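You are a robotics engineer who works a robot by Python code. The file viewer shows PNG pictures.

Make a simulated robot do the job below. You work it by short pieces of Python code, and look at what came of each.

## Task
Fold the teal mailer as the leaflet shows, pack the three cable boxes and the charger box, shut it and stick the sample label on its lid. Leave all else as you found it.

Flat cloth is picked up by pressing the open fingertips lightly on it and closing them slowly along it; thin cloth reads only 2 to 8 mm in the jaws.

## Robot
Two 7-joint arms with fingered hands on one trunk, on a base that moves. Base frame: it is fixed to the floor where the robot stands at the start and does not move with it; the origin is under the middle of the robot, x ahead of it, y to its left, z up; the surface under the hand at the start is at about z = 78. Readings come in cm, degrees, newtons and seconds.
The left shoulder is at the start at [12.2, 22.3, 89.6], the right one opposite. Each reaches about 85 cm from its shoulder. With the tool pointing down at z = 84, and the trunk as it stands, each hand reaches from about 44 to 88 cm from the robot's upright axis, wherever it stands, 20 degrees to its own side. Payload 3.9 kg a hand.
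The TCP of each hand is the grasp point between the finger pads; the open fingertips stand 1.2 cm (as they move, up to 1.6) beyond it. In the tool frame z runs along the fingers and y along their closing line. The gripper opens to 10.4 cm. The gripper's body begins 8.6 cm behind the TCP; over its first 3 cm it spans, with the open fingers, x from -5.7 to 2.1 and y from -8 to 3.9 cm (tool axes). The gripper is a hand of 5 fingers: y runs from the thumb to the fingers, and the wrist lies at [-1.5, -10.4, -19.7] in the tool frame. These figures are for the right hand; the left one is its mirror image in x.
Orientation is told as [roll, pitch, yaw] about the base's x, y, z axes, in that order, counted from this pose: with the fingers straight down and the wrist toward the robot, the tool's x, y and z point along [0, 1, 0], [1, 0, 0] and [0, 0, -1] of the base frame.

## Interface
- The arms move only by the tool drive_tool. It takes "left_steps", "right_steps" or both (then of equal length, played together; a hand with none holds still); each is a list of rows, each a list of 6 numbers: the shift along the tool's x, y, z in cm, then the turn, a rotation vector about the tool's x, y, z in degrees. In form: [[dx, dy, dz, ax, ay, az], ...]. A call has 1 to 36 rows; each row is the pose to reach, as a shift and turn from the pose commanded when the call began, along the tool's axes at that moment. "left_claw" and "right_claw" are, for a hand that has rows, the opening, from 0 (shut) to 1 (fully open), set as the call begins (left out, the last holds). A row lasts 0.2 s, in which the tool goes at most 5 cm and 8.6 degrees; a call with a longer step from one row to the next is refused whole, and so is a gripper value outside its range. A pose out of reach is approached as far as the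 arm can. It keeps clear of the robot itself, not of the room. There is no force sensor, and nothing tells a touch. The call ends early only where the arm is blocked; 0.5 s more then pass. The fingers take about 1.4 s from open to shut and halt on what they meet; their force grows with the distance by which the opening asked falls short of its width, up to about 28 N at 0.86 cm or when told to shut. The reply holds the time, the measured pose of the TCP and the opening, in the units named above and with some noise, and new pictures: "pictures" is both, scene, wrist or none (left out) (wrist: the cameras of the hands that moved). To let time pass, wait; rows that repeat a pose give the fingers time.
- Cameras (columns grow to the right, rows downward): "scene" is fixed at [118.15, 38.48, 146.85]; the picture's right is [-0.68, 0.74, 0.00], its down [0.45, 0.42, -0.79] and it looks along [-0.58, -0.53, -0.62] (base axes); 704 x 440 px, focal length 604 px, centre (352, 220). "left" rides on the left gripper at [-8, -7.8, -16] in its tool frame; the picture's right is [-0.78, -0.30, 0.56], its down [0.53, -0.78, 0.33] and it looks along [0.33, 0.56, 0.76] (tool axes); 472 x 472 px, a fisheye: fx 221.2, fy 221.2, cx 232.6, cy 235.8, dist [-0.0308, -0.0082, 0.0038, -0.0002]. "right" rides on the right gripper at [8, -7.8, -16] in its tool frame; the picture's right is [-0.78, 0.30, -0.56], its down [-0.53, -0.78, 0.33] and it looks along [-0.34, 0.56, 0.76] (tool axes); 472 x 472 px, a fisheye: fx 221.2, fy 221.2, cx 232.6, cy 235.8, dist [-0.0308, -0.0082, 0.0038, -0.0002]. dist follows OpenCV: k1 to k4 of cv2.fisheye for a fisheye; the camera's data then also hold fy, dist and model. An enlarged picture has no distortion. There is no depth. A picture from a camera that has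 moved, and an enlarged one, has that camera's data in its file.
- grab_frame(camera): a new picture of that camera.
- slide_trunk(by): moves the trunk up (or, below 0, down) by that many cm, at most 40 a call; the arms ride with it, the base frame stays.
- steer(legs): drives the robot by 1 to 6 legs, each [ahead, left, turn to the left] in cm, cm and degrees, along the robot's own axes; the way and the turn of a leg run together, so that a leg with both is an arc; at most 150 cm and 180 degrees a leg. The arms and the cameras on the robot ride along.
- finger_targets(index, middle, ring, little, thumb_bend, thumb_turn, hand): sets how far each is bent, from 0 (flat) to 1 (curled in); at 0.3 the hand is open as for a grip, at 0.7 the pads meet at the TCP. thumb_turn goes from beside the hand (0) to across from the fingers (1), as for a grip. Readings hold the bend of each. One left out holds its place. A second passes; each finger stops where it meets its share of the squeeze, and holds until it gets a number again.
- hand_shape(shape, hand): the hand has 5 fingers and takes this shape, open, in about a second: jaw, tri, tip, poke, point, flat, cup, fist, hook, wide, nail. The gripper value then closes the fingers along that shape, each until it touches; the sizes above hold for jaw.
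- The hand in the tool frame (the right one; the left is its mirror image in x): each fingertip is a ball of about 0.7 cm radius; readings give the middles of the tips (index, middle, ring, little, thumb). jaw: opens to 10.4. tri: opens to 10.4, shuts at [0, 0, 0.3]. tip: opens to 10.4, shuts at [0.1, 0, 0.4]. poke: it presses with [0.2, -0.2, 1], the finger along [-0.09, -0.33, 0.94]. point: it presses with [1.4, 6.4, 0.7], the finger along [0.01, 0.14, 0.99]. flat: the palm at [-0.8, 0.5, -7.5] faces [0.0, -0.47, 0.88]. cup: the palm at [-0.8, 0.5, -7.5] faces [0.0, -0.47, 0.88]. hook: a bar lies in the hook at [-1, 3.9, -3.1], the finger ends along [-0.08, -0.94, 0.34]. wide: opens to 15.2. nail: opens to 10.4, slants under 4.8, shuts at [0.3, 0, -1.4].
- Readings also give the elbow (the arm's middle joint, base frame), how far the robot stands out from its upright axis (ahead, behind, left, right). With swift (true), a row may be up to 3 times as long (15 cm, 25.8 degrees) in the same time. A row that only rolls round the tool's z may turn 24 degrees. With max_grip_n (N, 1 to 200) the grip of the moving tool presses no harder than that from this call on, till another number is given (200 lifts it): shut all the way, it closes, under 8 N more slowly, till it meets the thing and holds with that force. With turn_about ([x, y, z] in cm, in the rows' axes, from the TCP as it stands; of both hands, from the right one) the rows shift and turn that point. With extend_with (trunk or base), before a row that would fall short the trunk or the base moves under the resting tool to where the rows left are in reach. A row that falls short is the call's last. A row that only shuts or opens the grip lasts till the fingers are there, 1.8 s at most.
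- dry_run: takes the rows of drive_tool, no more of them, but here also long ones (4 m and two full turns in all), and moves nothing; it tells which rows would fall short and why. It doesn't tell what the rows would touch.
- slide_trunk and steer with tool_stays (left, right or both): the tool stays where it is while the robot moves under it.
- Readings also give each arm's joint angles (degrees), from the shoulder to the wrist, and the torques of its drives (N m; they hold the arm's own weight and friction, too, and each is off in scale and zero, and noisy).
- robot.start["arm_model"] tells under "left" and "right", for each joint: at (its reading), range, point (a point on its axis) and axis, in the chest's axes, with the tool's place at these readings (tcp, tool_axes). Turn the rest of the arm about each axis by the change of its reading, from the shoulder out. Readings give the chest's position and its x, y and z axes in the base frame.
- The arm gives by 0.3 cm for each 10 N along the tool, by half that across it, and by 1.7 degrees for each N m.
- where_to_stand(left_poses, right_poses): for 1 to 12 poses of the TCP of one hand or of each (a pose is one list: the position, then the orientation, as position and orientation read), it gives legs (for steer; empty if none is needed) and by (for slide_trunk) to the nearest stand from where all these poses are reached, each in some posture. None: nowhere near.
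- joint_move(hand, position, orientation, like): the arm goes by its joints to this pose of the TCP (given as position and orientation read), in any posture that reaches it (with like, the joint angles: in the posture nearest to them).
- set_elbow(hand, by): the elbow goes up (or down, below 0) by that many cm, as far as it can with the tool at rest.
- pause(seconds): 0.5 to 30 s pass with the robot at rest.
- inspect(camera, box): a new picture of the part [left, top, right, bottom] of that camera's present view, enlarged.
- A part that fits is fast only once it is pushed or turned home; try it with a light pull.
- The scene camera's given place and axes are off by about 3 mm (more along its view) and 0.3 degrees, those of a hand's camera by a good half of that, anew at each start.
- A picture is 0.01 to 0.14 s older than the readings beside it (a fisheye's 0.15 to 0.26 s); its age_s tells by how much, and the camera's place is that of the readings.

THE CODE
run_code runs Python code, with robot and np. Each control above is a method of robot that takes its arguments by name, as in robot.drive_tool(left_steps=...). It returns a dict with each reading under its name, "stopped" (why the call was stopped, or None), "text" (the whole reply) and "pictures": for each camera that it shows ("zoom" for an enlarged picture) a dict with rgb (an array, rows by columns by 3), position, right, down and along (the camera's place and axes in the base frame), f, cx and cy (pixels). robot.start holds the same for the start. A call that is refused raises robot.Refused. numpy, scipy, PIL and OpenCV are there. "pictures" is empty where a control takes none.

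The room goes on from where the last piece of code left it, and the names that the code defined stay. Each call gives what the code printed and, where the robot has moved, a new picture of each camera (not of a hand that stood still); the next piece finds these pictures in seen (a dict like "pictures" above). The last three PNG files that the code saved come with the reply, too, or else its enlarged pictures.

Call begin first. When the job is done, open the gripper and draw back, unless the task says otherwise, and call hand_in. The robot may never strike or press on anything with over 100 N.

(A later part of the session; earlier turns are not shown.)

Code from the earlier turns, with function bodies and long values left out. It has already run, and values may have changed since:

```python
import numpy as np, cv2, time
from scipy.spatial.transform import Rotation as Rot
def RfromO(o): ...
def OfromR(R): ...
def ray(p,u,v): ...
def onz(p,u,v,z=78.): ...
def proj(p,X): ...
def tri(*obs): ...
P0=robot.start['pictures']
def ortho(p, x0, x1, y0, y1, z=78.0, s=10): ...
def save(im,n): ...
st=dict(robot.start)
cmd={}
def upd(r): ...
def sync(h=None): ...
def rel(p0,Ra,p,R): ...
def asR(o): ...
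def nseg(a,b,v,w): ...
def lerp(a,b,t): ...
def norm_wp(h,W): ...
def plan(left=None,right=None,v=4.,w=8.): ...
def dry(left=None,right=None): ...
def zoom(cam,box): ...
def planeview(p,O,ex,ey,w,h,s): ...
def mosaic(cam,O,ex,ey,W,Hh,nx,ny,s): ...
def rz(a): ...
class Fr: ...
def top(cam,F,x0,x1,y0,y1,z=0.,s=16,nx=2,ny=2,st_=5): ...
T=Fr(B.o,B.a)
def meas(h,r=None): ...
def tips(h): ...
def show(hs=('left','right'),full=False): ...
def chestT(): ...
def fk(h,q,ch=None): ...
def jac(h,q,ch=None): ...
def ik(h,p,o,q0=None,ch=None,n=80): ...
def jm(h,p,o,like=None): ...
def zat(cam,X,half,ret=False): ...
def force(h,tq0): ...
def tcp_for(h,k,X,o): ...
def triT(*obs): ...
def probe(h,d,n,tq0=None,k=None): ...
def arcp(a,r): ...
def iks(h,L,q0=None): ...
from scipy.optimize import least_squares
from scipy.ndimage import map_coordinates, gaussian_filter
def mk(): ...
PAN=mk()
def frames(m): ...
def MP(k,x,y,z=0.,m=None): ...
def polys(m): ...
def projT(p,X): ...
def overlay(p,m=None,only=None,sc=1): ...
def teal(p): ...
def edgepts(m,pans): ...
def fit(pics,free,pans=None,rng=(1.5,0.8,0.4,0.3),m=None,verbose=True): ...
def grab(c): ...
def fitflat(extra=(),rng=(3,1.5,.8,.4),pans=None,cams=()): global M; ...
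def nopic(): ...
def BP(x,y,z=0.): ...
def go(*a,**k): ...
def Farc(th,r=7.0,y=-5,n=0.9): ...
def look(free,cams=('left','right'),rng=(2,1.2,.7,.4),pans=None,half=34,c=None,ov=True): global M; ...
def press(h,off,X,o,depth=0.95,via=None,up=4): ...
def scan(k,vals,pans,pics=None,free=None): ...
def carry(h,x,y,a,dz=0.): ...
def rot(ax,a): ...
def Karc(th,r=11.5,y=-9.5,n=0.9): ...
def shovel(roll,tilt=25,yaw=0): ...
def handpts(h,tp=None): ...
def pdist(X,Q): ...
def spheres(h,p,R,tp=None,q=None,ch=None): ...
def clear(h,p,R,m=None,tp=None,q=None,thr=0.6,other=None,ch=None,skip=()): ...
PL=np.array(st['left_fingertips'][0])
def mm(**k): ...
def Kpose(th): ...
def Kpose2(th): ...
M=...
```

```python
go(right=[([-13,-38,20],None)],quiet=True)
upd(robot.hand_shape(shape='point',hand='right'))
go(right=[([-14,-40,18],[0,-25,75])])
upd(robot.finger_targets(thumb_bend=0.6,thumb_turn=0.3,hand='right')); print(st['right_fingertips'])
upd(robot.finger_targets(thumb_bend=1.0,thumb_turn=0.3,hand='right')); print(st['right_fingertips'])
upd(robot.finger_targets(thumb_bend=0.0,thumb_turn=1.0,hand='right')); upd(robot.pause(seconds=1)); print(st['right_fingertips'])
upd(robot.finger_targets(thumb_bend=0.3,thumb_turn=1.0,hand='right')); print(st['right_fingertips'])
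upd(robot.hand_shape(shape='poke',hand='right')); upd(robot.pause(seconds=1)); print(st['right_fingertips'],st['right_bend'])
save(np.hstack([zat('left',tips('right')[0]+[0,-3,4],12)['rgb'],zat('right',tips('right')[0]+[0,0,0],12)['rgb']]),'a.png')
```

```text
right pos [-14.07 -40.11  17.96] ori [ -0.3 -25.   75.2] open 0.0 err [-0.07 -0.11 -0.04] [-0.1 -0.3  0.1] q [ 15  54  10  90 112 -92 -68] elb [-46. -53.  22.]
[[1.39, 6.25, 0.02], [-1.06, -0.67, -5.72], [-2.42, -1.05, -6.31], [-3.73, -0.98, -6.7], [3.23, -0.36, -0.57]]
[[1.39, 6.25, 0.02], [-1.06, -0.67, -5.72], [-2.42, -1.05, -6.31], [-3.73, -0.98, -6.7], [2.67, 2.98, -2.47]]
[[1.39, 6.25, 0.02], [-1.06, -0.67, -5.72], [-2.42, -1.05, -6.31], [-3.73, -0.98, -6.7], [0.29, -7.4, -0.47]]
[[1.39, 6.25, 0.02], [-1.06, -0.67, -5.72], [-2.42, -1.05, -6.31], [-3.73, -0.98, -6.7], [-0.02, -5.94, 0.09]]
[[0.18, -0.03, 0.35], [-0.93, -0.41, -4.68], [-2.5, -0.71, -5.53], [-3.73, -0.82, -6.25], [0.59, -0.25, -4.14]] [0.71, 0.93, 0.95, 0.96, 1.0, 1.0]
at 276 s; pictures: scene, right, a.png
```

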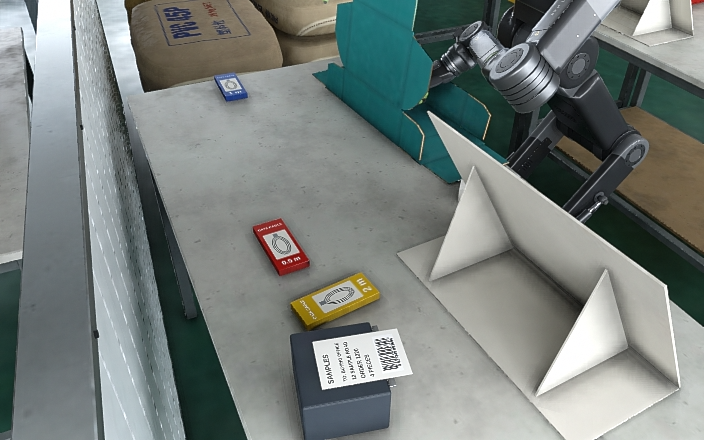

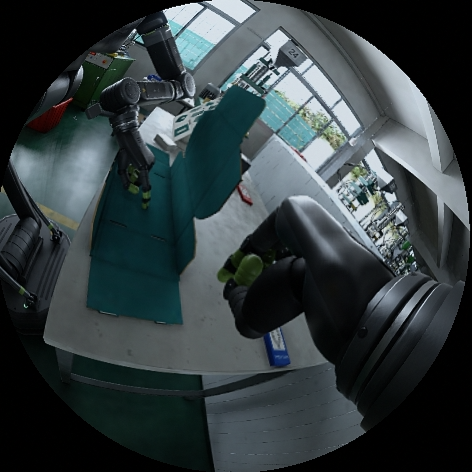

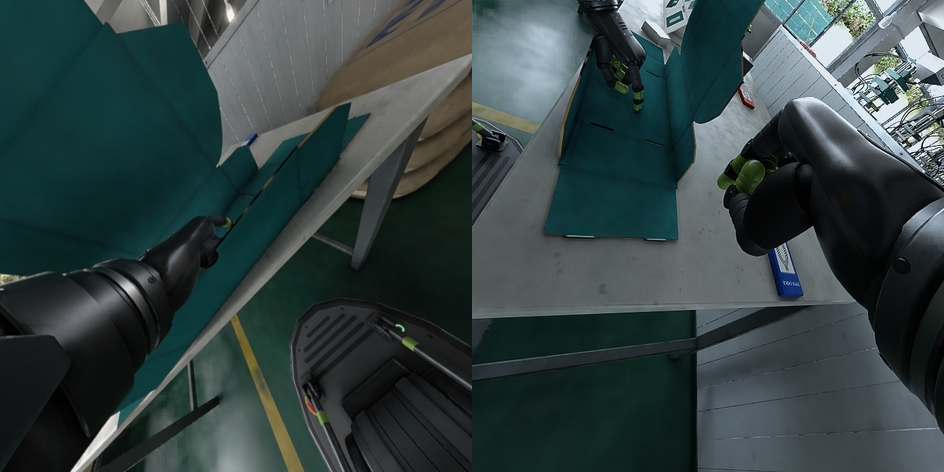

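```python
upd(robot.finger_targets(index=0.15,hand='right')); upd(robot.finger_targets(index=0.15,hand='right')); print(st['right_fingertips'])
IX=np.array(st['right_fingertips'][0])
tqL=press('left',PL,BP(1.0,1.5,0),[0,-8,-45],depth=1.1,up=2)
pics=look(['x','y','a','K','L','F'],half=40,c=[-14,-8,10],rng=(2,1,.6,.4))
def earpose(e,phi,off,yaw,pit=10,r=6.0,hgt=5.0,n=0.95,**k):
    sx=1 if e[1]=='K' else -1; s=1 if e[2]=='L' else -1
    m=mm(**{e:phi},**k); m2=dict(m); m2['F']=90; m2['K']=90
    return tcp_for('right',off,MP(e,sx*(8.5+hgt),s*(12.55+r),-n,m2),rz(M['a'])@RfromO([0,pit,yaw])),m
for e,Y,kw in (('eKR',(85,80,65,55),{}),('eFR',(65,70,70,70),dict(eKR=95))):
    q=None
    for phi in(-20,0,30,60,90,110,130):
        (p,R),m=earpose(e,phi,IX,np.interp(phi,[0,45,90,130],Y),**kw); m[e]=max(phi,0); print(e,phi,end=' '); q=clear('right',p,R,m=m,q=q,other=('left',*cmd['left']))
```

```text
[[0.58, 2.6, 0.72], [-0.93, -0.41, -4.68], [-2.5, -0.71, -5.53], [-3.73, -0.82, -6.25], [0.59, -0.25, -4.14]]
press left [-2.9  4.4 11.6] [-0.08 -0.15  0.38] [0.27, 1.0, 1.0, 1.0, 0.99, 0.87]
{'x': -18.72, 'y': -7.54, 'a': 5.9, 'K': 101.4, 'L': -4.7, 'F': 78.8} n [166, 208, 247] med 0.17
eKR -20 [ -4.9 -26.6   6.4] q [ 53  39 -49  80  83 -85 -63]  
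eKR 0 [ -6.8 -27.5   6.4] q [ 55  45 -56  85  88 -80 -61]  
eKR 30 [-10.1 -27.5   6.4] q [ 54  52 -59  94  89 -75 -54]  eKR:idxT-0.1,idx+0.1 | wR:idxK-1.4,idx-1.0,palm-0.9
eKR 60 [-13.1 -25.9   6.4] q [ 53  55 -61 104  86 -69 -41]  eKR:idxT-0.6,idx-0.6 | wR:palm-1.8,midK-1.0,flange-0.6
eKR 90 [-15.1 -23.2   6.4] q [ 52  56 -64 112  77 -65 -22]  eKR:mid+0.3,idxT+0.4 | wR:palm-1.7,ringK-1.4,lit-0.8
eKR 110 [-15.5 -21.1   6.4] q [ 53  54 -65 115  72 -65 -12]  L:ringK-1.0,ring+0.0,midK+0.2 | eKR:mid+0.0,ring+0.5 | wR:palm-1.7,ringK-1.3,lit-1.0
eKR 130 [-15.2 -19.    6.4] q [ 54  51 -67 115  67 -65  -2]  K:ring+0.2 | L:palm-1.3,ringK-1.0,ring-0.9 | eKR:mid+0.4,ring+0.5 | wR:palm-1.5,lit-0.9,litT-0.2
eFR -20 [-28.5 -29.    6.4] q [ -6  66 -11 135  72 -70 -28]  eFR:idx-0.4,mid-0.3,idxT+0.1
eFR 0 [-26.5 -29.4   6.4] q [  3  69 -19 131  75 -68 -28]  eFR:idxT+0.0,idx+0.5
eFR 30 [-23.3 -28.8   6.4] q [ 17  65 -30 125  77 -71 -32]  
eFR 60 [-20.8 -26.7   6.4] q [ 28  61 -39 121  77 -72 -31]  eFR:mid+0.2
eFR 90 [-19.9 -23.7   6.4] q [ 36  57 -47 121  74 -72 -26]  eFR:mid+0.4,idxT+0.4 | eKR:idxT+0.5
eFR 110 [-20.1 -21.6   6.4] q [ 40  56 -53 122  73 -71 -22]  eFR:idxT-0.2,idx+0.3
eFR 130 [-21.1 -19.8   6.4] q [ 43  55 -58 124  70 -70 -17]  eFR:idxT-0.1,idx+0.4
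at 282 s; pictures: scene, right, left, a.png
```

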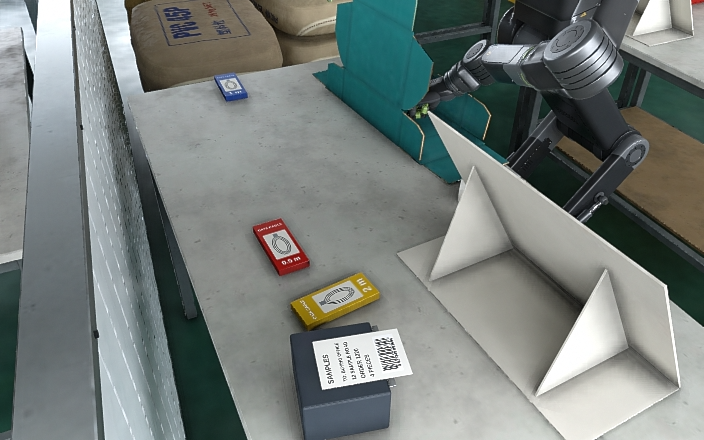

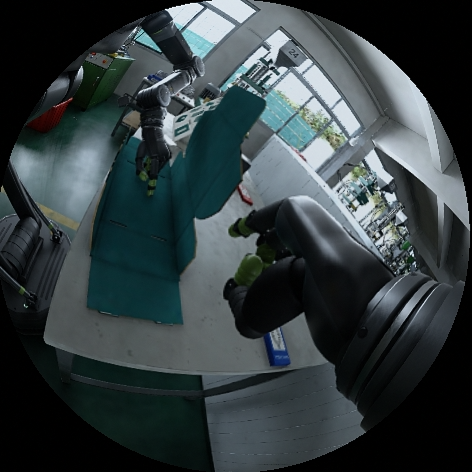

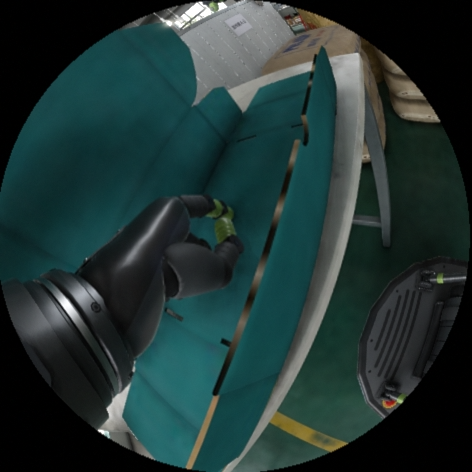

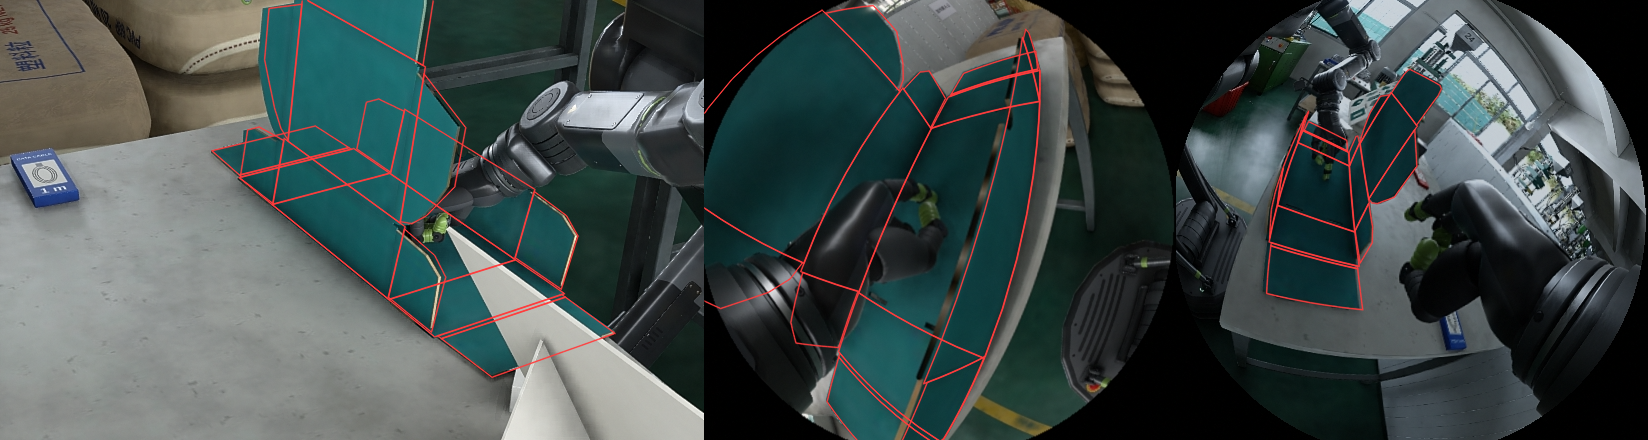

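```python
print(st['right_fingertips'],st['right_bend'])
for i in range(2):
    r=upd(robot.finger_targets(index=0.12,hand='right')); print(r['stopped'],st['right_fingertips'][0],st['right_bend'])
M.update(K=95,L=3)
for pics in ([zat('scene',[-14,-8,12],30)],[grab('right')],[grab('left')]): m=fit(pics,['x','y','a','K','L','F'],rng=(1.5,1,.6,.4))
nopic()
```

```text
[[0.64, 5.02, 0.52], [-0.93, -0.41, -4.68], [-2.5, -0.71, -5.53], [-3.73, -0.82, -6.25], [0.59, -0.25, -4.14]] [0.35, 0.93, 0.95, 0.96, 1.0, 1.0]
None [0.77, 6.56, -0.02] [0.25, 0.93, 0.95, 0.96, 1.0, 1.0]
None [0.88, 8.47, -1.11] [0.11, 0.93, 0.95, 0.96, 1.0, 1.0]
{'x': -18.46, 'y': -7.71, 'a': 5.9, 'K': 94.6, 'L': 3.1, 'F': 82.0} n [173] med 0.04
{'x': -19.41, 'y': -7.63, 'a': 6.3, 'K': 96.6, 'L': -0.8, 'F': 82.3} n [278] med 0.11
{'x': -18.3, 'y': -8.5, 'a': 6.0, 'K': 93.5, 'L': 2.7, 'F': 80.1} n [219] med 0.06
at 285 s; pictures: scene, right
```

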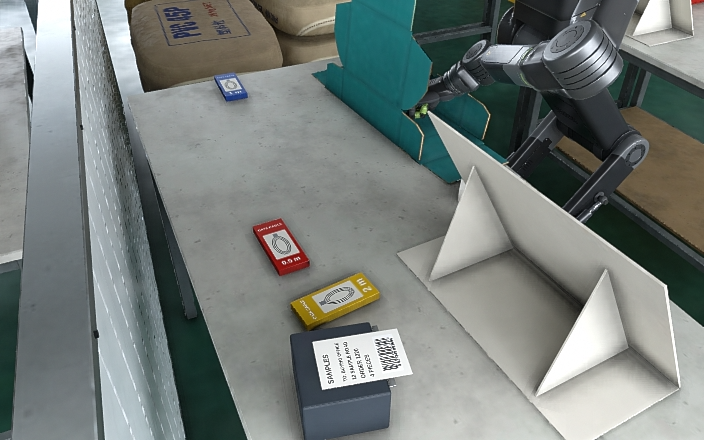

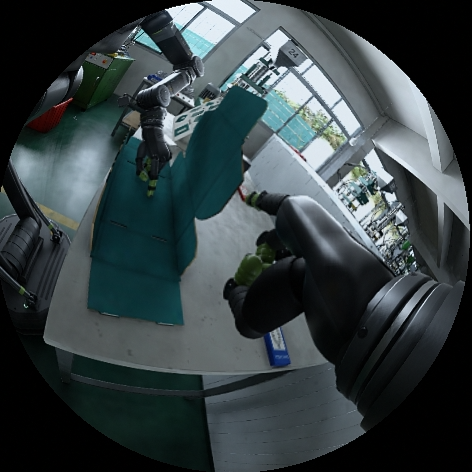

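```python
CAL={c:np.zeros(6) for c in('scene','left','right')}
def corr(p,v):
    p=dict(p); 
    if 'raw' not in p: p['raw']=(np.array(p['position'],float),np.array([p['right'],p['down'],p['along']],float).T)
    o,A=p['raw']; A2=A@Rot.from_rotvec(np.radians(v[:3])).as_matrix()
    p['position']=o+A@v[3:]; p['right'],p['down'],p['along']=A2.T; return p
def grab(c):
    p=corr(robot.grab_frame(camera=c)['pictures'][c],CAL[c]); p['cam']=c; return p
def zoom(cam,box):
    p=corr(robot.inspect(camera=cam,box=[int(b) for b in box])['pictures']['zoom'],CAL[cam]); p['cam']=cam; return p
def getobs(p,m,rr,pans):
    tl=teal(p); X,Dv=edgepts(m,pans)
    uv=projT(p,X); tv=projT(p,X+0.01*Dv[:,:3])-uv; iv=projT(p,X+0.01*Dv[:,3:])-uv
    nv=np.c_[-tv[:,1],tv[:,0]]; nv/=np.linalg.norm(nv,axis=1)[:,None]+1e-9; nv*=np.sign((nv*iv).sum(1))[:,None]
    scl=p['f']/np.linalg.norm(X@T.R.T+T.o-p['position'],axis=1); s=np.linspace(-1,1,41)[None]*(rr*scl+3)[:,None]
    U=uv[:,None]+s[...,None]*nv[:,None]; val=map_coordinates(tl,[U[...,1],U[...,0]],order=1,mode='nearest')
    g=np.gradient(val,axis=1); j=g[:,2:-2].argmax(1)+2; ii=np.arange(len(X))
    ok=(val[ii,np.minimum(j+8,40)]-val[ii,np.maximum(j-8,0)]>0.15)&(uv>3).all(1)&(uv[:,0]<tl.shape[1]-3)&(uv[:,1]<tl.shape[0]-3)
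    return ok,U[ii,j],nv,scl
def bundle(states):
    cams=['scene','left','right']; sig=np.r_[[.3]*3,.3,.3,.5,[.3]*3,[.2]*3,[.3]*3,[.2]*3]
    v=np.concatenate([CAL[c] for c in cams]+[[m[k] for k in fr] for m,fr,ps in states]); pans=list(PAN)
    def unpack(v):
        C={c:v[6*i:6*i+6] for i,c in enumerate(cams)}; i=18; ms=[]
        for m,fr,ps in states: m2=dict(m); m2.update(dict(zip(fr,v[i:i+len(fr)]))); i+=len(fr); ms.append(m2)
        return C,ms
    for rr in(1.2,.6,.3):
        C,ms=unpack(v); ob=[[getobs(corr(p,C[p['cam']]),m,rr,pans) for p in s[2]] for m,s in zip(ms,states)]
        def res(v):
            C,ms=unpack(v); out=[]
            for m,s,o in zip(ms,states,ob):
                X,_=edgepts(m,pans)
                for p,(ok,U,nv,scl) in zip(s[2],o): out.append((((projT(corr(p,C[p['cam']]),X)-U)*nv).sum(1)/scl)[ok])
            return np.concatenate(out+[np.repeat(v[:18]/sig*0.08,20)])
        s_=least_squares(res,v,loss='cauchy',f_scale=max(.12,rr/4)); v=s_.x
    C,ms=unpack(v); print({c:C[c].round(2) for c in C},np.median(np.abs(s_.fun)))
    for m,s in zip(ms,states): print({k:round(m[k],2) for k in s[1]})
    return C,ms
m0={k:0. for k in M}
M.update(x=-18.5,y=-7.7,a=5.9,K=94.6,L=3.1,F=82,wR=0,eKR=0)
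ST=[(m0,['x','y','a'],[dict(P0[c],cam=c) for c in('scene','left','right')]),(dict(M),['x','y','a','K','L','F','T','wR','wL'],[zat('scene',[-14,-8,12],30),grab('left'),grab('right')])]
C,ms=bundle(ST); nopic()
for h in('right','left'):
    p=grab(h); X=tips(h); z=zat(h,X[0],4); im=z['rgb'].copy()
    for pp,col in((z,(255,0,0)),(corr(z,C[h]),(0,0,255))):
        uv=projT(pp,X[0])[0]; cv2.circle(im,(int(uv[0]),int(uv[1])),int(0.72*z['f']/((T.P(X[0])-z['position'])@z['along'])),col,1)
    save(im,h+'.png')
```

```text
{'scene': array([ 0.02,  0.12,  0.19,  0.06, -0.1 ,  0.37]), 'left': array([-0.04,  0.44, -0.  ,  0.26,  0.04,  0.08]), 'right': array([-0.15,  0.21, -0.01,  0.02,  0.2 ,  0.32])} 0.05411112241226813
{'x': np.float64(-0.35), 'y': np.float64(-0.11), 'a': np.float64(-0.26)}
{'x': np.float64(-18.8), 'y': np.float64(-7.69), 'a': np.float64(5.76), 'K': np.float64(97.77), 'L': np.float64(-1.92), 'F': np.float64(80.8), 'T': np.float64(0.82), 'wR': np.float64(3.11), 'wL': np.float64(0.7)}
at 285 s; pictures: right.png, left.png
```

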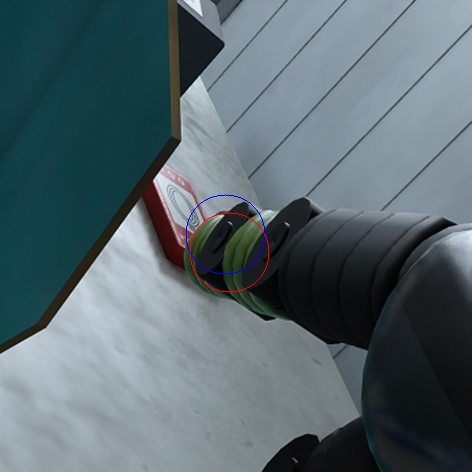

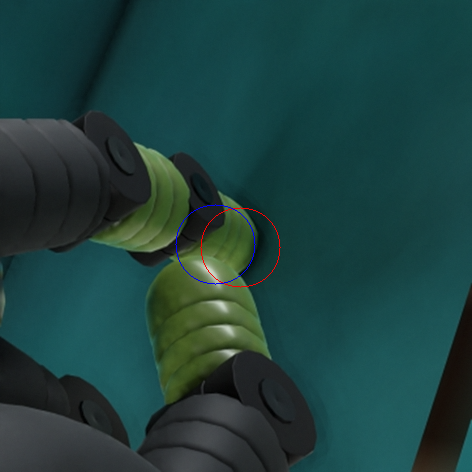

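```python
CAL['scene']=C['scene']; CAL['left']=C['left']; CAL['right']=C['right']*[1,1,1,1,0.3,0.5]
M=fit([zat('scene',[-14,-8,12],30)],['x','y','a','K','L','F'],rng=(1,.6,.4))
IX=np.array(st['right_fingertips'][0])
def OB(*o): return rz(M['a'])@RfromO(o)
Lp=tcp_for('left',PL,BP(0.8,3,1),OB(0,-8,-78))
clear('left',*Lp,m=mm(F=131),skip=('base','table'))
def Fpose(th,yaw=70): m=mm(F=th); return tcp_for('right',IX,MP('F',-8.5-6.8,-5.5,-0.95,m),OB(0,8,yaw)),m
q=None
for th in(65,80,100,115,131):
    (p,R),m=Fpose(th); m['F']=max(th,81); q=clear('right',p,R,m=m,q=q,other=('left',*Lp))
nopic()
```

```text
{'x': -18.88, 'y': -7.57, 'a': 5.5, 'K': 95.4, 'L': 2.3, 'F': 82.1} n [168] med 0.05
[-18.9   1.6   0.4] q [  87   40 -129  114   29  -12   44]  
[-31.8 -22.7   6. ] q [  1  59 -24 142  63 -73 -21]  F:ring+0.3 | eFR:ring+0.5
[-30.2 -22.6   6.8] q [ 10  62 -31 141  66 -71 -19]  F:mid+0.0,idxT+0.2,ring+0.3 | eFR:ring+0.6
[-27.9 -22.3   7.1] q [ 19  62 -37 137  68 -70 -18]  F:idxT+0.1,mid+0.6
[-26.1 -22.2   6.8] q [ 25  61 -43 134  69 -69 -19]  F:idxT+0.0
[-24.4 -22.    6. ] q [ 30  60 -47 130  70 -68 -20]  F:idxT+0.1
at 285 s; pictures: none, as the robot has not moved
```

```python
def press(h,off,X,o,depth=1.1,via=None,up=2):
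    W=[(cmd[h][0]+[0,0,up],None)] if up else []
    W+=via or []
    W+=[tcp_for(h,off,np.array(X)+[0,0,max(up,3)],o),tcp_for(h,off,np.array(X)+[0,0,1.5],o)]
    go(**{h:W},quiet=True,v=3); tq=np.array(st[h+'_joint torques'])
    go(**{h:[tcp_for(h,off,np.array(X)+[0,0,1.05-depth],o)]},quiet=True,v=0.6); print('press',h,force(h,tq).round(1),(meas(h)[0]-cmd[h][0]).round(2),st[h+'_bend'],st[h+'_joint angles']); return tq
tqL=press('left',PL,BP(0.8,3,0),OB(0,-8,-78))
p,R=Fpose(70)[0]
go(right=[(p+[3,-18,5],R),(p+[0.5,-12,1.5],R),(p+[0,0,0.5],R)],v=3)
go(right=[Fpose(th)[0] for th in(80,92,104,116,124,131)],v=1.2)
def fs(free,c=None,half=30,rng=(1.5,1,.6,.4),cams=(),pans=None):
    global M
    pics=[zat('scene',c if c is not None else [M['x']+4,M['y'],10],half)]+[grab(k) for k in cams]
    M=fit(pics,free,rng=rng,pans=pans); return pics
M['F']=128
pics=look(['x','y','a','F'],half=30,c=[-14,-8,8],rng=(1.5,1,.6,.4))
```

```text
press left [ 2.5 -0.9  4.3] [ 0.05 -0.1   0.23] [0.28, 1.0, 1.0, 1.0, 0.99, 0.87] [87.4, 39.0, -131.2, 113.1, 14.9, -10.6, 58.0]
right pos [-31.44 -22.88   6.73] ori [-0.3  7.9 75.8] open 7.64 err [-0.13 -0.22 -0.11] [ 0.  -0.3  0.3] q [ -6  46 -11 143  61 -87 -28] elb [-53. -49.  17.]
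right pos [-24.32 -22.11   5.99] ori [-0.2  7.8 76. ] open 7.82 err [ 0.06 -0.12 -0.04] [ 0.1 -0.2  0.5] q [  9  41 -18 130  62 -91 -31] elb [-47. -47.  15.]
{'x': -18.92, 'y': -7.63, 'a': 5.6, 'F': 129.1} n [164, 167, 188] med 0.11
at 294 s; pictures: scene, right, left, a.png
```

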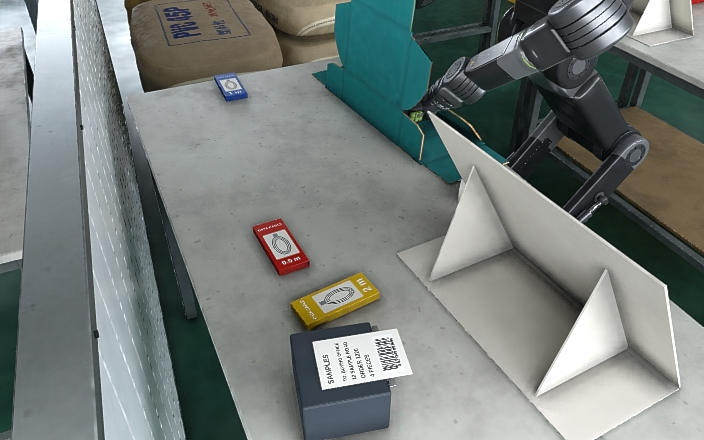

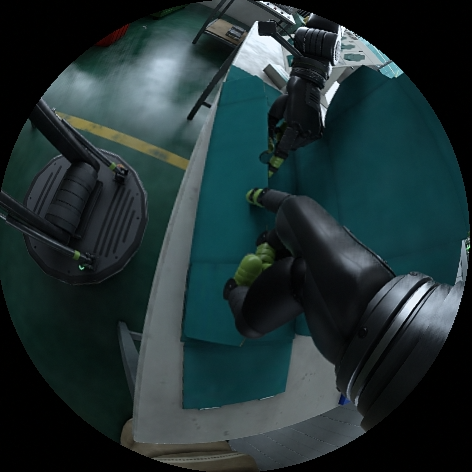

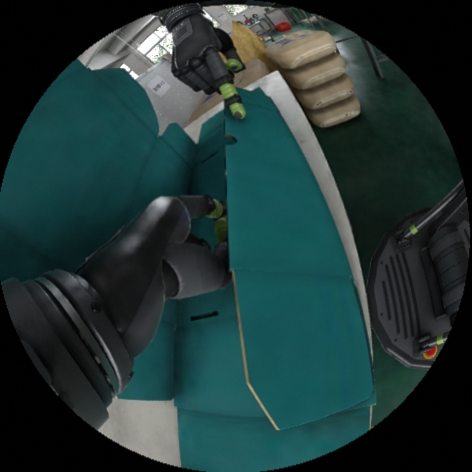

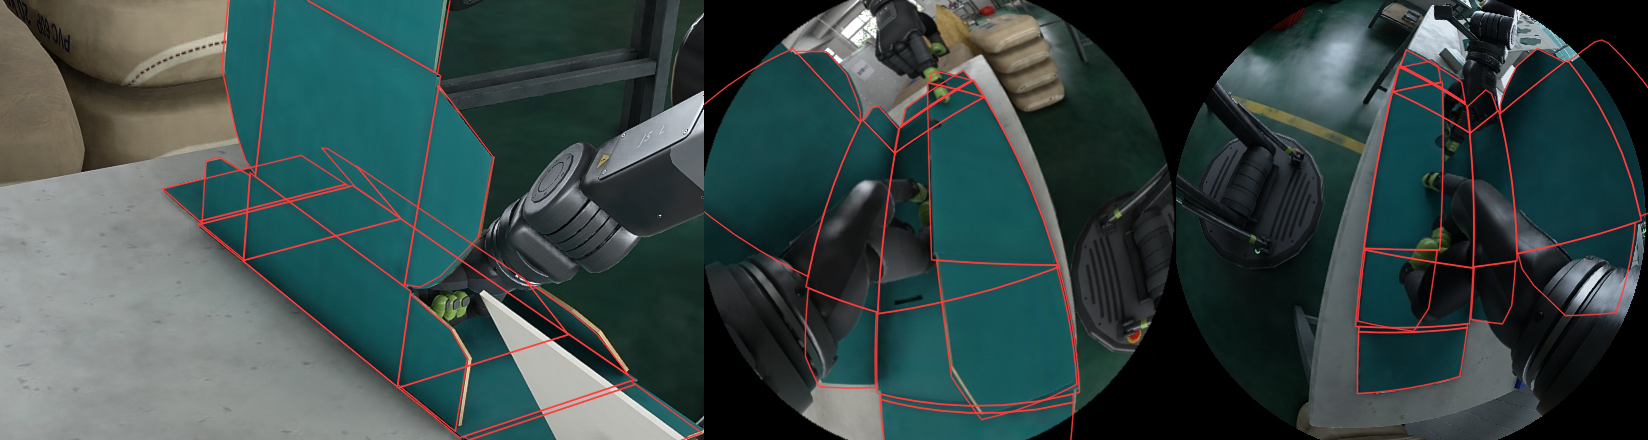

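```python
go(right=[Fpose(th)[0] for th in(132.5,120,108,96,85,76)],v=1.0,quiet=True)
p,R=cmd['right']; go(right=[(p+[0,-11,0.8],R)],quiet=True)
M['F']=90; fs(['x','y','a','F','K','L']); 
for e,Y,kw in (('eFR',(60,66,70,70),{}),('eKR',(85,78,60,48),dict(eFR=95))):
    q=None
    for phi in(-22,0,30,60,90,110,130):
        (p,R),m=earpose(e,phi,IX,np.interp(phi,[0,45,90,130],Y),pit=0,hgt=4.8,**kw); m[e]=max(phi,0); print(e,phi,end=' '); q=clear('right',p,R,m=m,q=q,other=('left',*cmd['left']))
nopic()
```

```text
{'x': -18.95, 'y': -7.5, 'a': 5.5, 'F': 95.4, 'K': 95.2, 'L': 2.2} n [163] med 0.06
eFR -22 [-31.5 -34.4   3.9] q [-34  44  25 130  80 -76 -54]  
eFR 0 [-29.3 -34.9   3.9] q [-30  49  21 126  81 -74 -53]  
eFR 30 [-25.6 -34.5   3.9] q [-20  57   9 121  85 -69 -53]  
eFR 60 [-22.8 -32.5   3.9] q [ -6  62  -7 117  87 -66 -52]  eFR:idxT+0.3
eFR 90 [-21.4 -29.6   3.9] q [  6  61 -18 116  85 -66 -49]  eFR:idxT-0.1
eFR 110 [-21.7 -27.5   3.9] q [  9  61 -24 119  83 -64 -45]  eFR:idxT-0.4
eFR 130 [-22.6 -25.6   3.9] q [ 11  61 -28 122  80 -62 -41]  eFR:idxT-0.6,idx-0.0
eKR -22 [ -4.7 -32.5   3.9] q [ 47  41 -38  68  90 -86 -80]  
eKR 0 [ -6.8 -33.5   3.9] q [ 46  47 -43  74  96 -82 -79]  eKR:idxT+0.1,idx+0.2
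eKR 30 [-10.6 -33.5   3.9] q [ 39  55 -43  86  98 -75 -72]  eKR:idxT+0.1
eKR 60 [-14.6 -31.9   3.9] q [ 31  62 -41 100  96 -64 -58]  eKR:idxT-0.0
eKR 90 [-17.9 -28.8   3.9] q [ 25  67 -42 114  84 -52 -36]  eKR:idxT-0.2
eKR 110 [-18.9 -26.3   3.9] q [ 24  67 -44 120  73 -49 -20]  eKR:idxT-0.3
eKR 130 [-19.1 -23.9   3.9] q [ 24  64 -45 124  62 -51  -5]  eKR:idxT-0.3
at 298 s; pictures: scene, right
```

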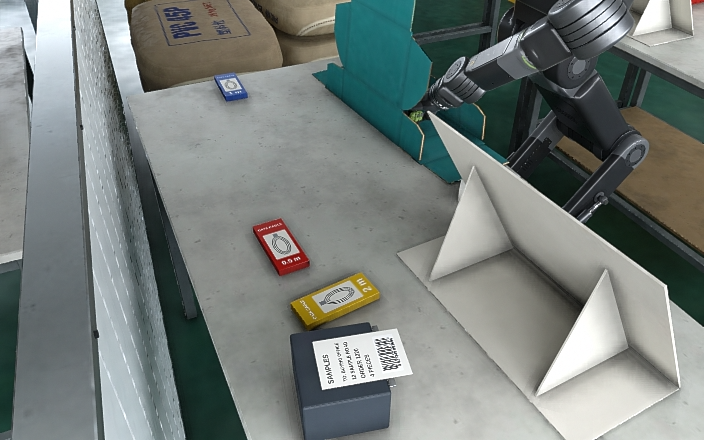

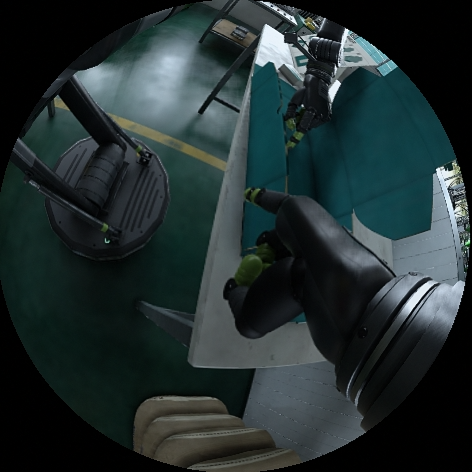

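```python
probe('left',[0,0,-0.2],1,tqL)
def earW(e,phis,Y,**k): return [earpose(e,ph,IX,np.interp(ph,[0,45,90,130],Y),pit=0,hgt=4.6,**k)[0] for ph in phis]
YF=(60,66,70,70)
go(right=earW('eFR',[-15],YF),v=2,quiet=True)
go(right=earW('eFR',[0,15,30,45,60,75,90],YF),v=1.2)
M['eFR']=88; pics=look(['x','y','a','F','eFR'],half=30,c=[-14,-8,8],rng=(1,.6,.4))
```

```text
[-18.89   1.59  -0.86] err [ 0.05 -0.32  0.57] F [ 2.4 -2.8  8.2] bend [0.29, 1.0, 1.0, 1.0, 0.99, 0.87] tip [0.73 5.3  5.71 6.08 2.93]
right pos [-21.24 -29.78   3.71] ori [-0.3 -0.2 75.5] open 7.64 err [ 0.17 -0.19  0.02] [ 0.1 -0.3 -0. ] q [  0  47  -4 117  78 -80 -52] elb [-50. -50.  18.]
{'x': -18.92, 'y': -7.54, 'a': 5.9, 'F': 92.0, 'eFR': 94.8} n [161, 160, 195] med 0.13
at 304 s; pictures: scene, right, a.png
```

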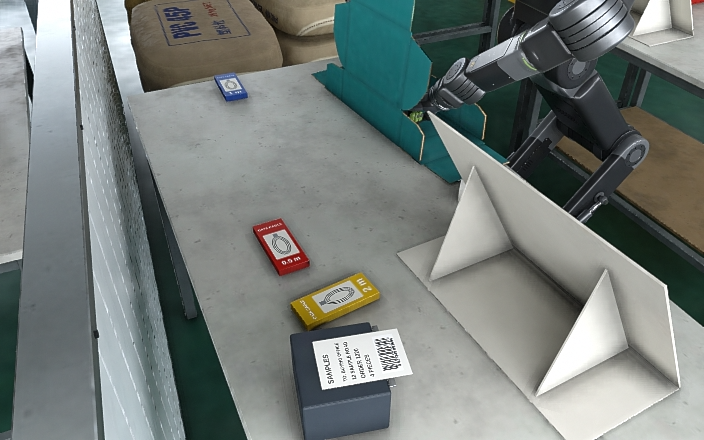

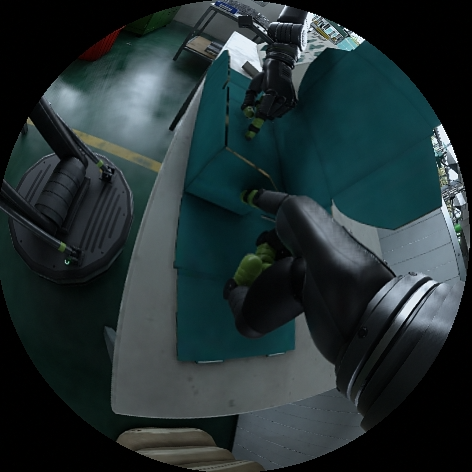

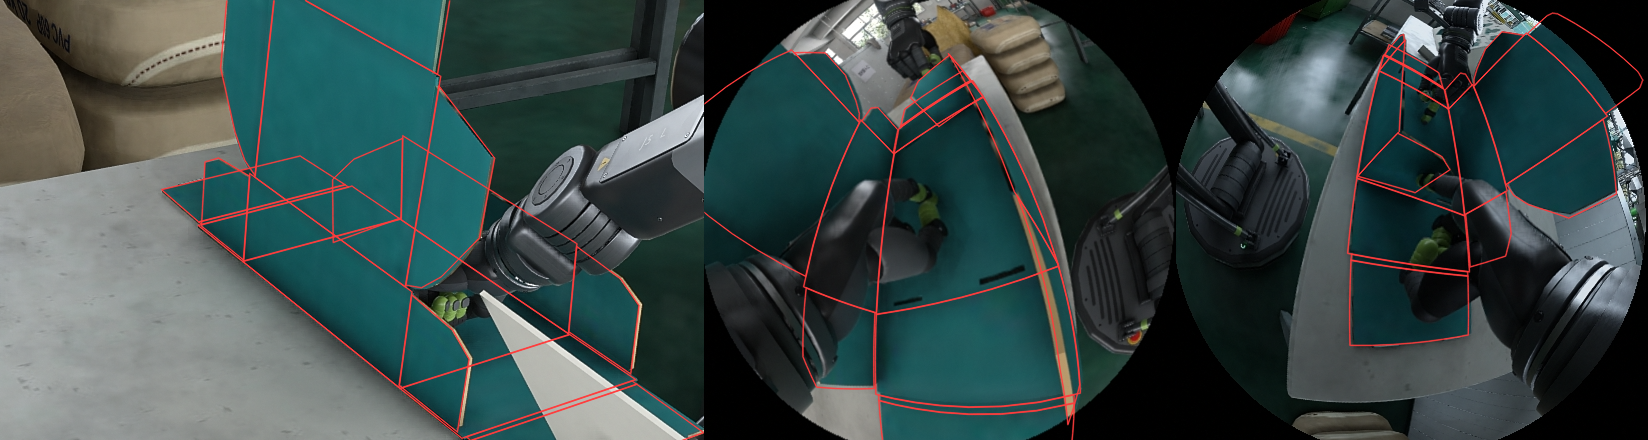

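```python
go(right=earW('eFR',[102,114,124,132],YF),v=1.2,quiet=True)
M['eFR']=130; z1=zat('right',BP(-4,-10,4),9); z2=zat('left',BP(-4,-10,4),9); a=np.hstack([overlay(z1,only=['eFR','F']),overlay(z2,only=['eFR','F'])])
go(right=earW('eFR',[120,105,90,75],YF),v=1.2,quiet=True)
M['eFR']=95; z1=zat('right',BP(-4,-10,4),9); z2=zat('left',BP(-4,-10,4),9); b=np.hstack([overlay(z1,only=['eFR','F']),overlay(z2,only=['eFR','F'])])
save(np.hstack([a,b]),'a.png'); fs(['x','y','a','F']);
```

```text
{'x': -18.88, 'y': -7.5, 'a': 5.8, 'F': 89.7} n [162] med 0.07
at 307 s; pictures: scene, right, left, a.png
```

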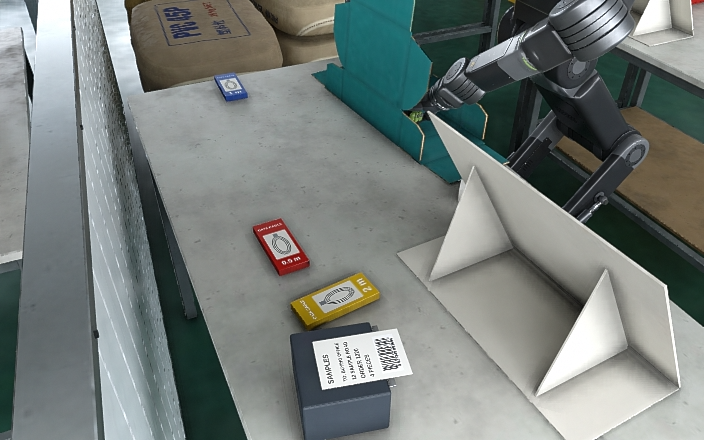

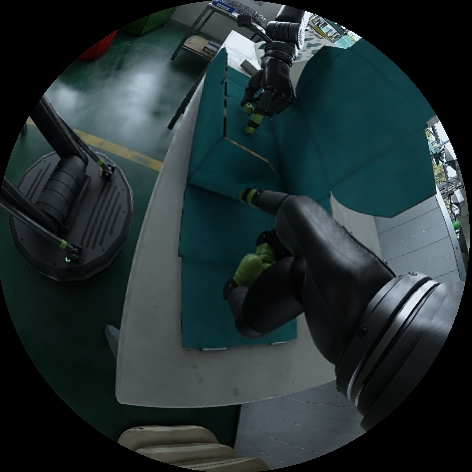

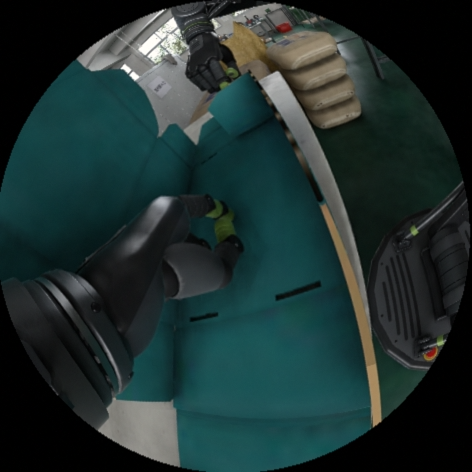

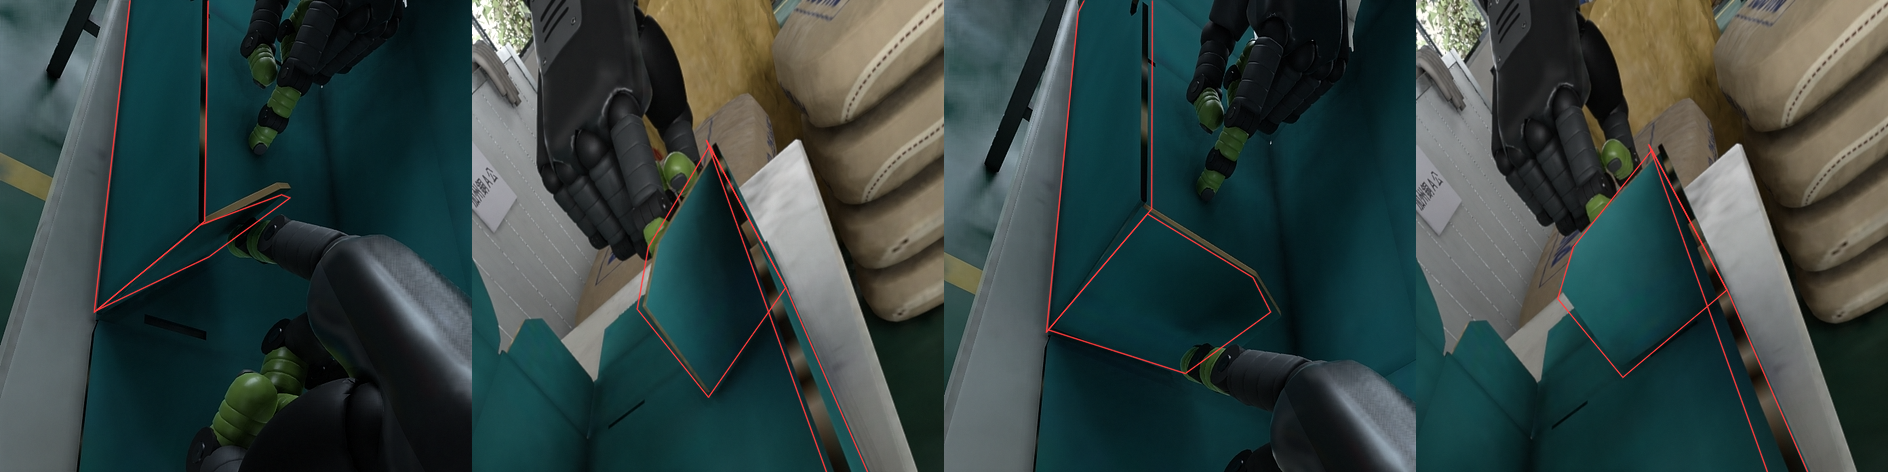

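```python
YK=(85,78,60,48)
p,R=earW('eKR',[-22],YK)[0]
go(right=[tcp_for('right',IX,BP(-2,-23.5,5),OB(0,0,72)),tcp_for('right',IX,BP(11.5,-23.5,5),R),(p,R)],v=3)
go(right=earW('eKR',[0,15,30,45,60,75,90,102,114,124,131],YK),v=1.2)
M['eKR']=130; z1=zat('right',BP(4,-10,4),9); z2=zat('left',BP(4,-10,4),9); a=np.hstack([overlay(z1,only=['eKR','K']),overlay(z2,only=['eKR','K'])])
go(right=earW('eKR',[120,105,90,75],YK),v=1.2,quiet=True)
fs(['x','y','a','F','K','L'],rng=(2,1,.6,.4));
M['eKR']=95; z1=zat('right',BP(4,-10,4),9); z2=zat('left',BP(4,-10,4),9); b=np.hstack([overlay(z1,only=['eKR','K']),overlay(z2,only=['eKR','K'])])
save(np.hstack([a,b]),'a.png')
```

```text
right pos [ -4.35 -32.59   3.79] ori [-0.3  0.  90.8] open 7.64 err [ 0.17 -0.14  0.1 ] [ 0.  -0.3  0. ] q [ 41  34 -22  69  78 -95 -81] elb [-33. -44.  20.]
right pos [-18.96 -23.92   3.83] ori [-0.2 -0.3 53.8] open 7.3 err [-0.06 -0.12  0.14] [ 0.1 -0.3  0. ] q [  2  39 -11 124  56 -76 -23] elb [-49. -47.  14.]
{'x': -19.63, 'y': -7.36, 'a': -1.4, 'F': 90.3, 'K': 84.2, 'L': 8.0} n [138] med 0.06
at 318 s; pictures: scene, right, left, a.png
```

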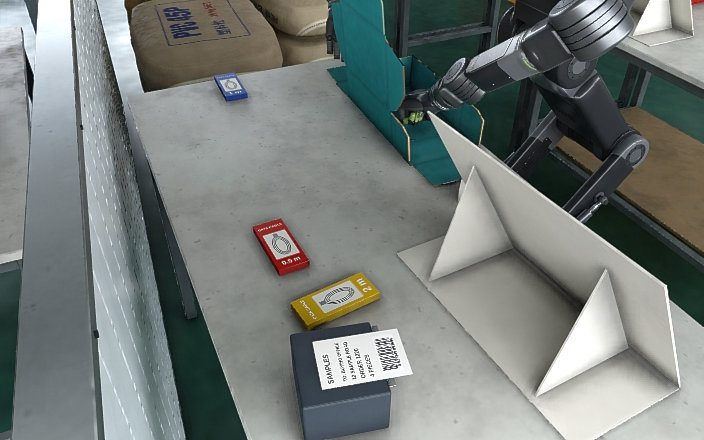

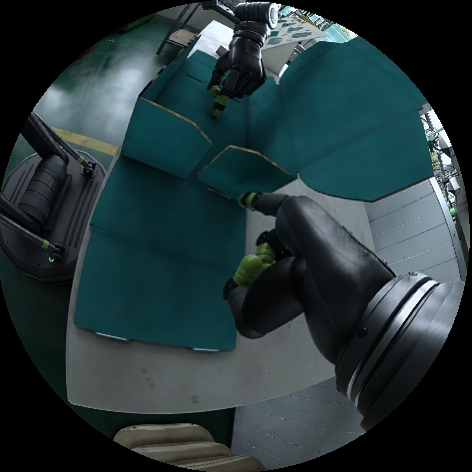

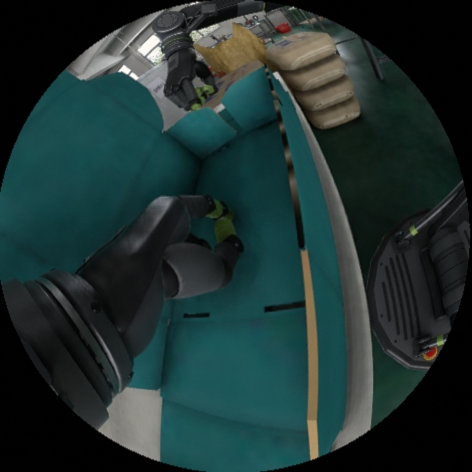

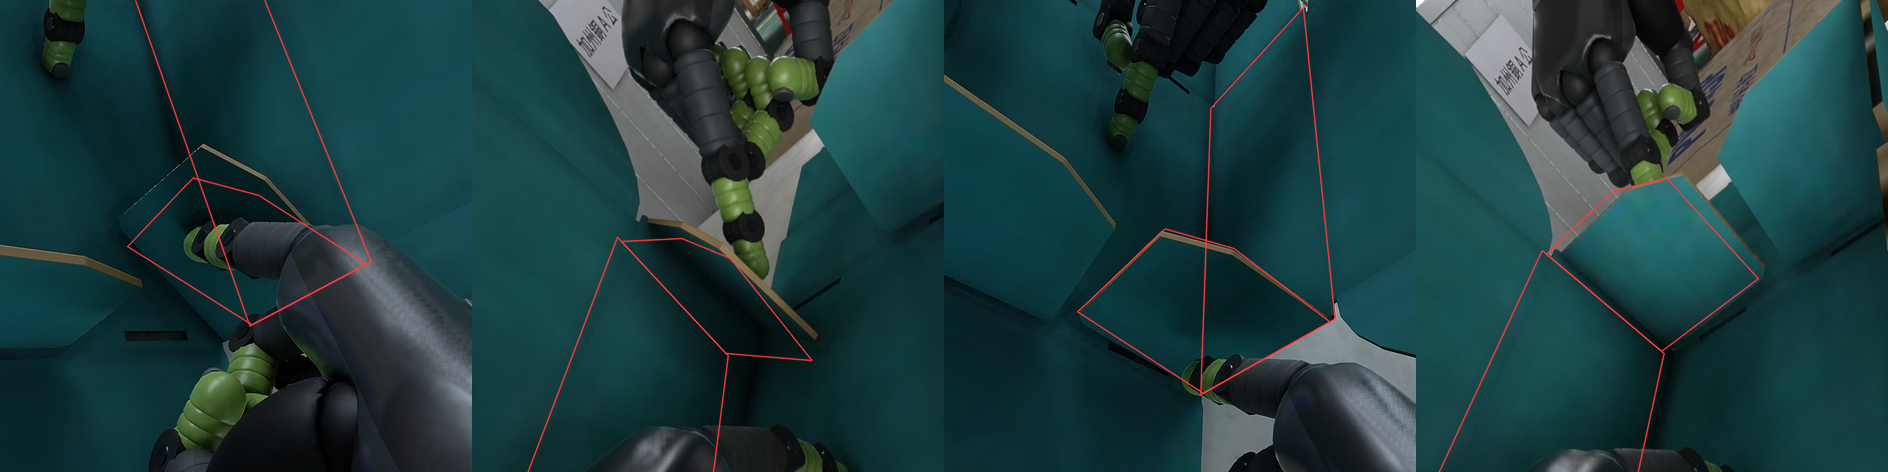

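```python
def toB(X): return Fr([M['x'],M['y'],0],M['a']).inv(X)
X,e=triT((z1,216,232),(z2,272,176)); print(toB(X),e, toB(MP('eKR',14.9,-20.5)))
X,e=triT((z1,389,318),(z2,133,250)); print(toB(X),e, toB(MP('K',16.8,-12.55)))
go(right=[tcp_for('right',IX,BP(2,-25,10),OB(0,0,65))],quiet=True)
M.update(K=88,L=3)
pics=look(['x','y','a','F','K','L'],half=30,c=[-14,-8,10],rng=(1.5,1,.6,.4))
```

```text
[  0.83 -12.12   7.04] [0.38, 0.38] [  1.27 -11.86   7.37]
[  9.15 -12.62   8.35] [0.15, 0.15] [  9.34 -12.55   8.46]
{'x': -19.77, 'y': -7.42, 'a': -1.7, 'F': 89.9, 'K': 87.4, 'L': -3.4} n [172, 158, 241] med 0.1
at 320 s; pictures: scene, right, a.png
```

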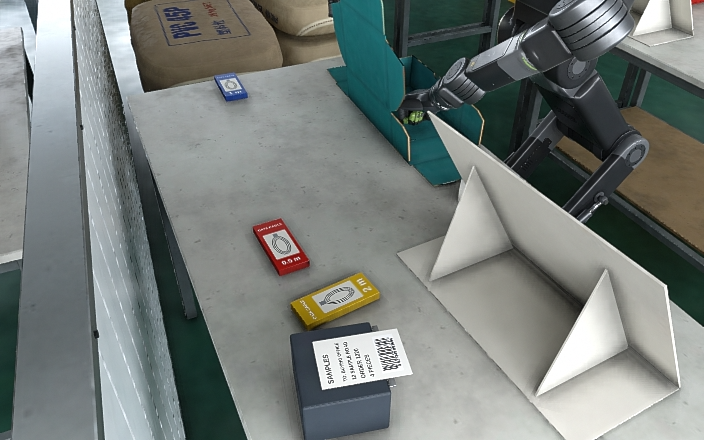

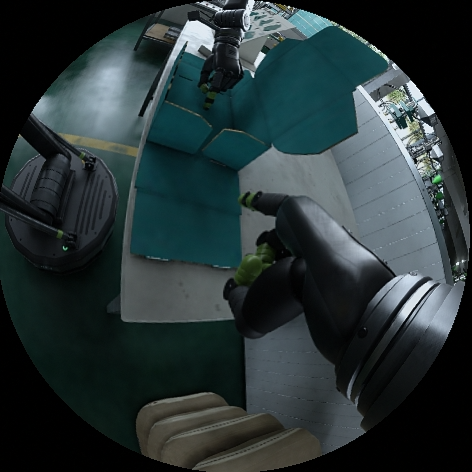

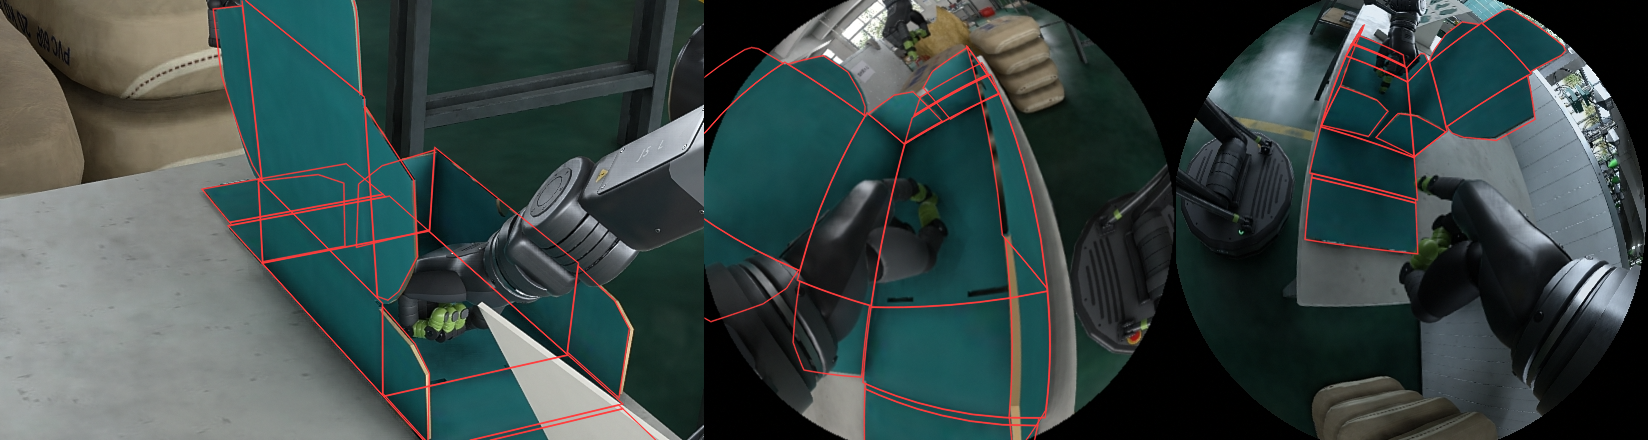

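```python
go(right=[(cmd['right'][0]+[0,-8,8],None)],quiet=True)
c=cmd['left'][0].copy(); d=np.array([2.8,-9.0,0])
go(left=[(c+d,None)],v=1.0); M['x']+=d[0]; M['y']+=d[1]
fs(['x','y','a','F','K','L'],rng=(2.5,1.5,1,.6,.4),cams=('right',))
go(left=[(cmd['left'][0]+[0,0,4],None),(cmd['left'][0]+[-3,5,15],None)],quiet=True)
r=upd(robot.steer(legs=[[-1,-10,0]],tool_stays='both')); print(r['stopped'],chestT()[0]); show(); sync()
pics=look(['x','y','a','F','K','L'],half=30,rng=(1.5,1,.6,.4))
```

```text
left pos [-16.18  -7.75  -0.35] ori [ -0.2  -9.5 -72.7] open 9.59 err [-0.09 -0.34  0.51] [-1.5 -0.3 -0.2] q [  86   23 -127  104   19  -14   64] elb [-21.  30.  36.]
{'x': -17.14, 'y': -15.76, 'a': -1.1, 'F': 91.2, 'K': 86.1, 'L': -1.4} n [164, 220] med 0.13
None [-56.26  -8.92  40.15]
left pos [-19.01  -2.27  13.99] ori [ -0.1  -8.3 -72.5] open 9.59 err [ 0.08  0.14 -0.15] [-0.3  0.  -0. ] q [ 123   37 -146  127   33   -4   61] elb [-28.  32.  52.]
right pos [-21.02 -48.45  16.73] ori [-0.3  0.  63.6] open 7.38 err [ 0.21 -0.08 -0.16] [-0.1 -0.3  0. ] q [ -8  64  26 111  99 -88 -50] elb [-53. -61.  26.]
{'x': -17.11, 'y': -15.92, 'a': -1.0, 'F': 90.7, 'K': 88.8, 'L': -5.9} n [176, 255, 241] med 0.12
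at 327 s; pictures: scene, right, left, a.png
```

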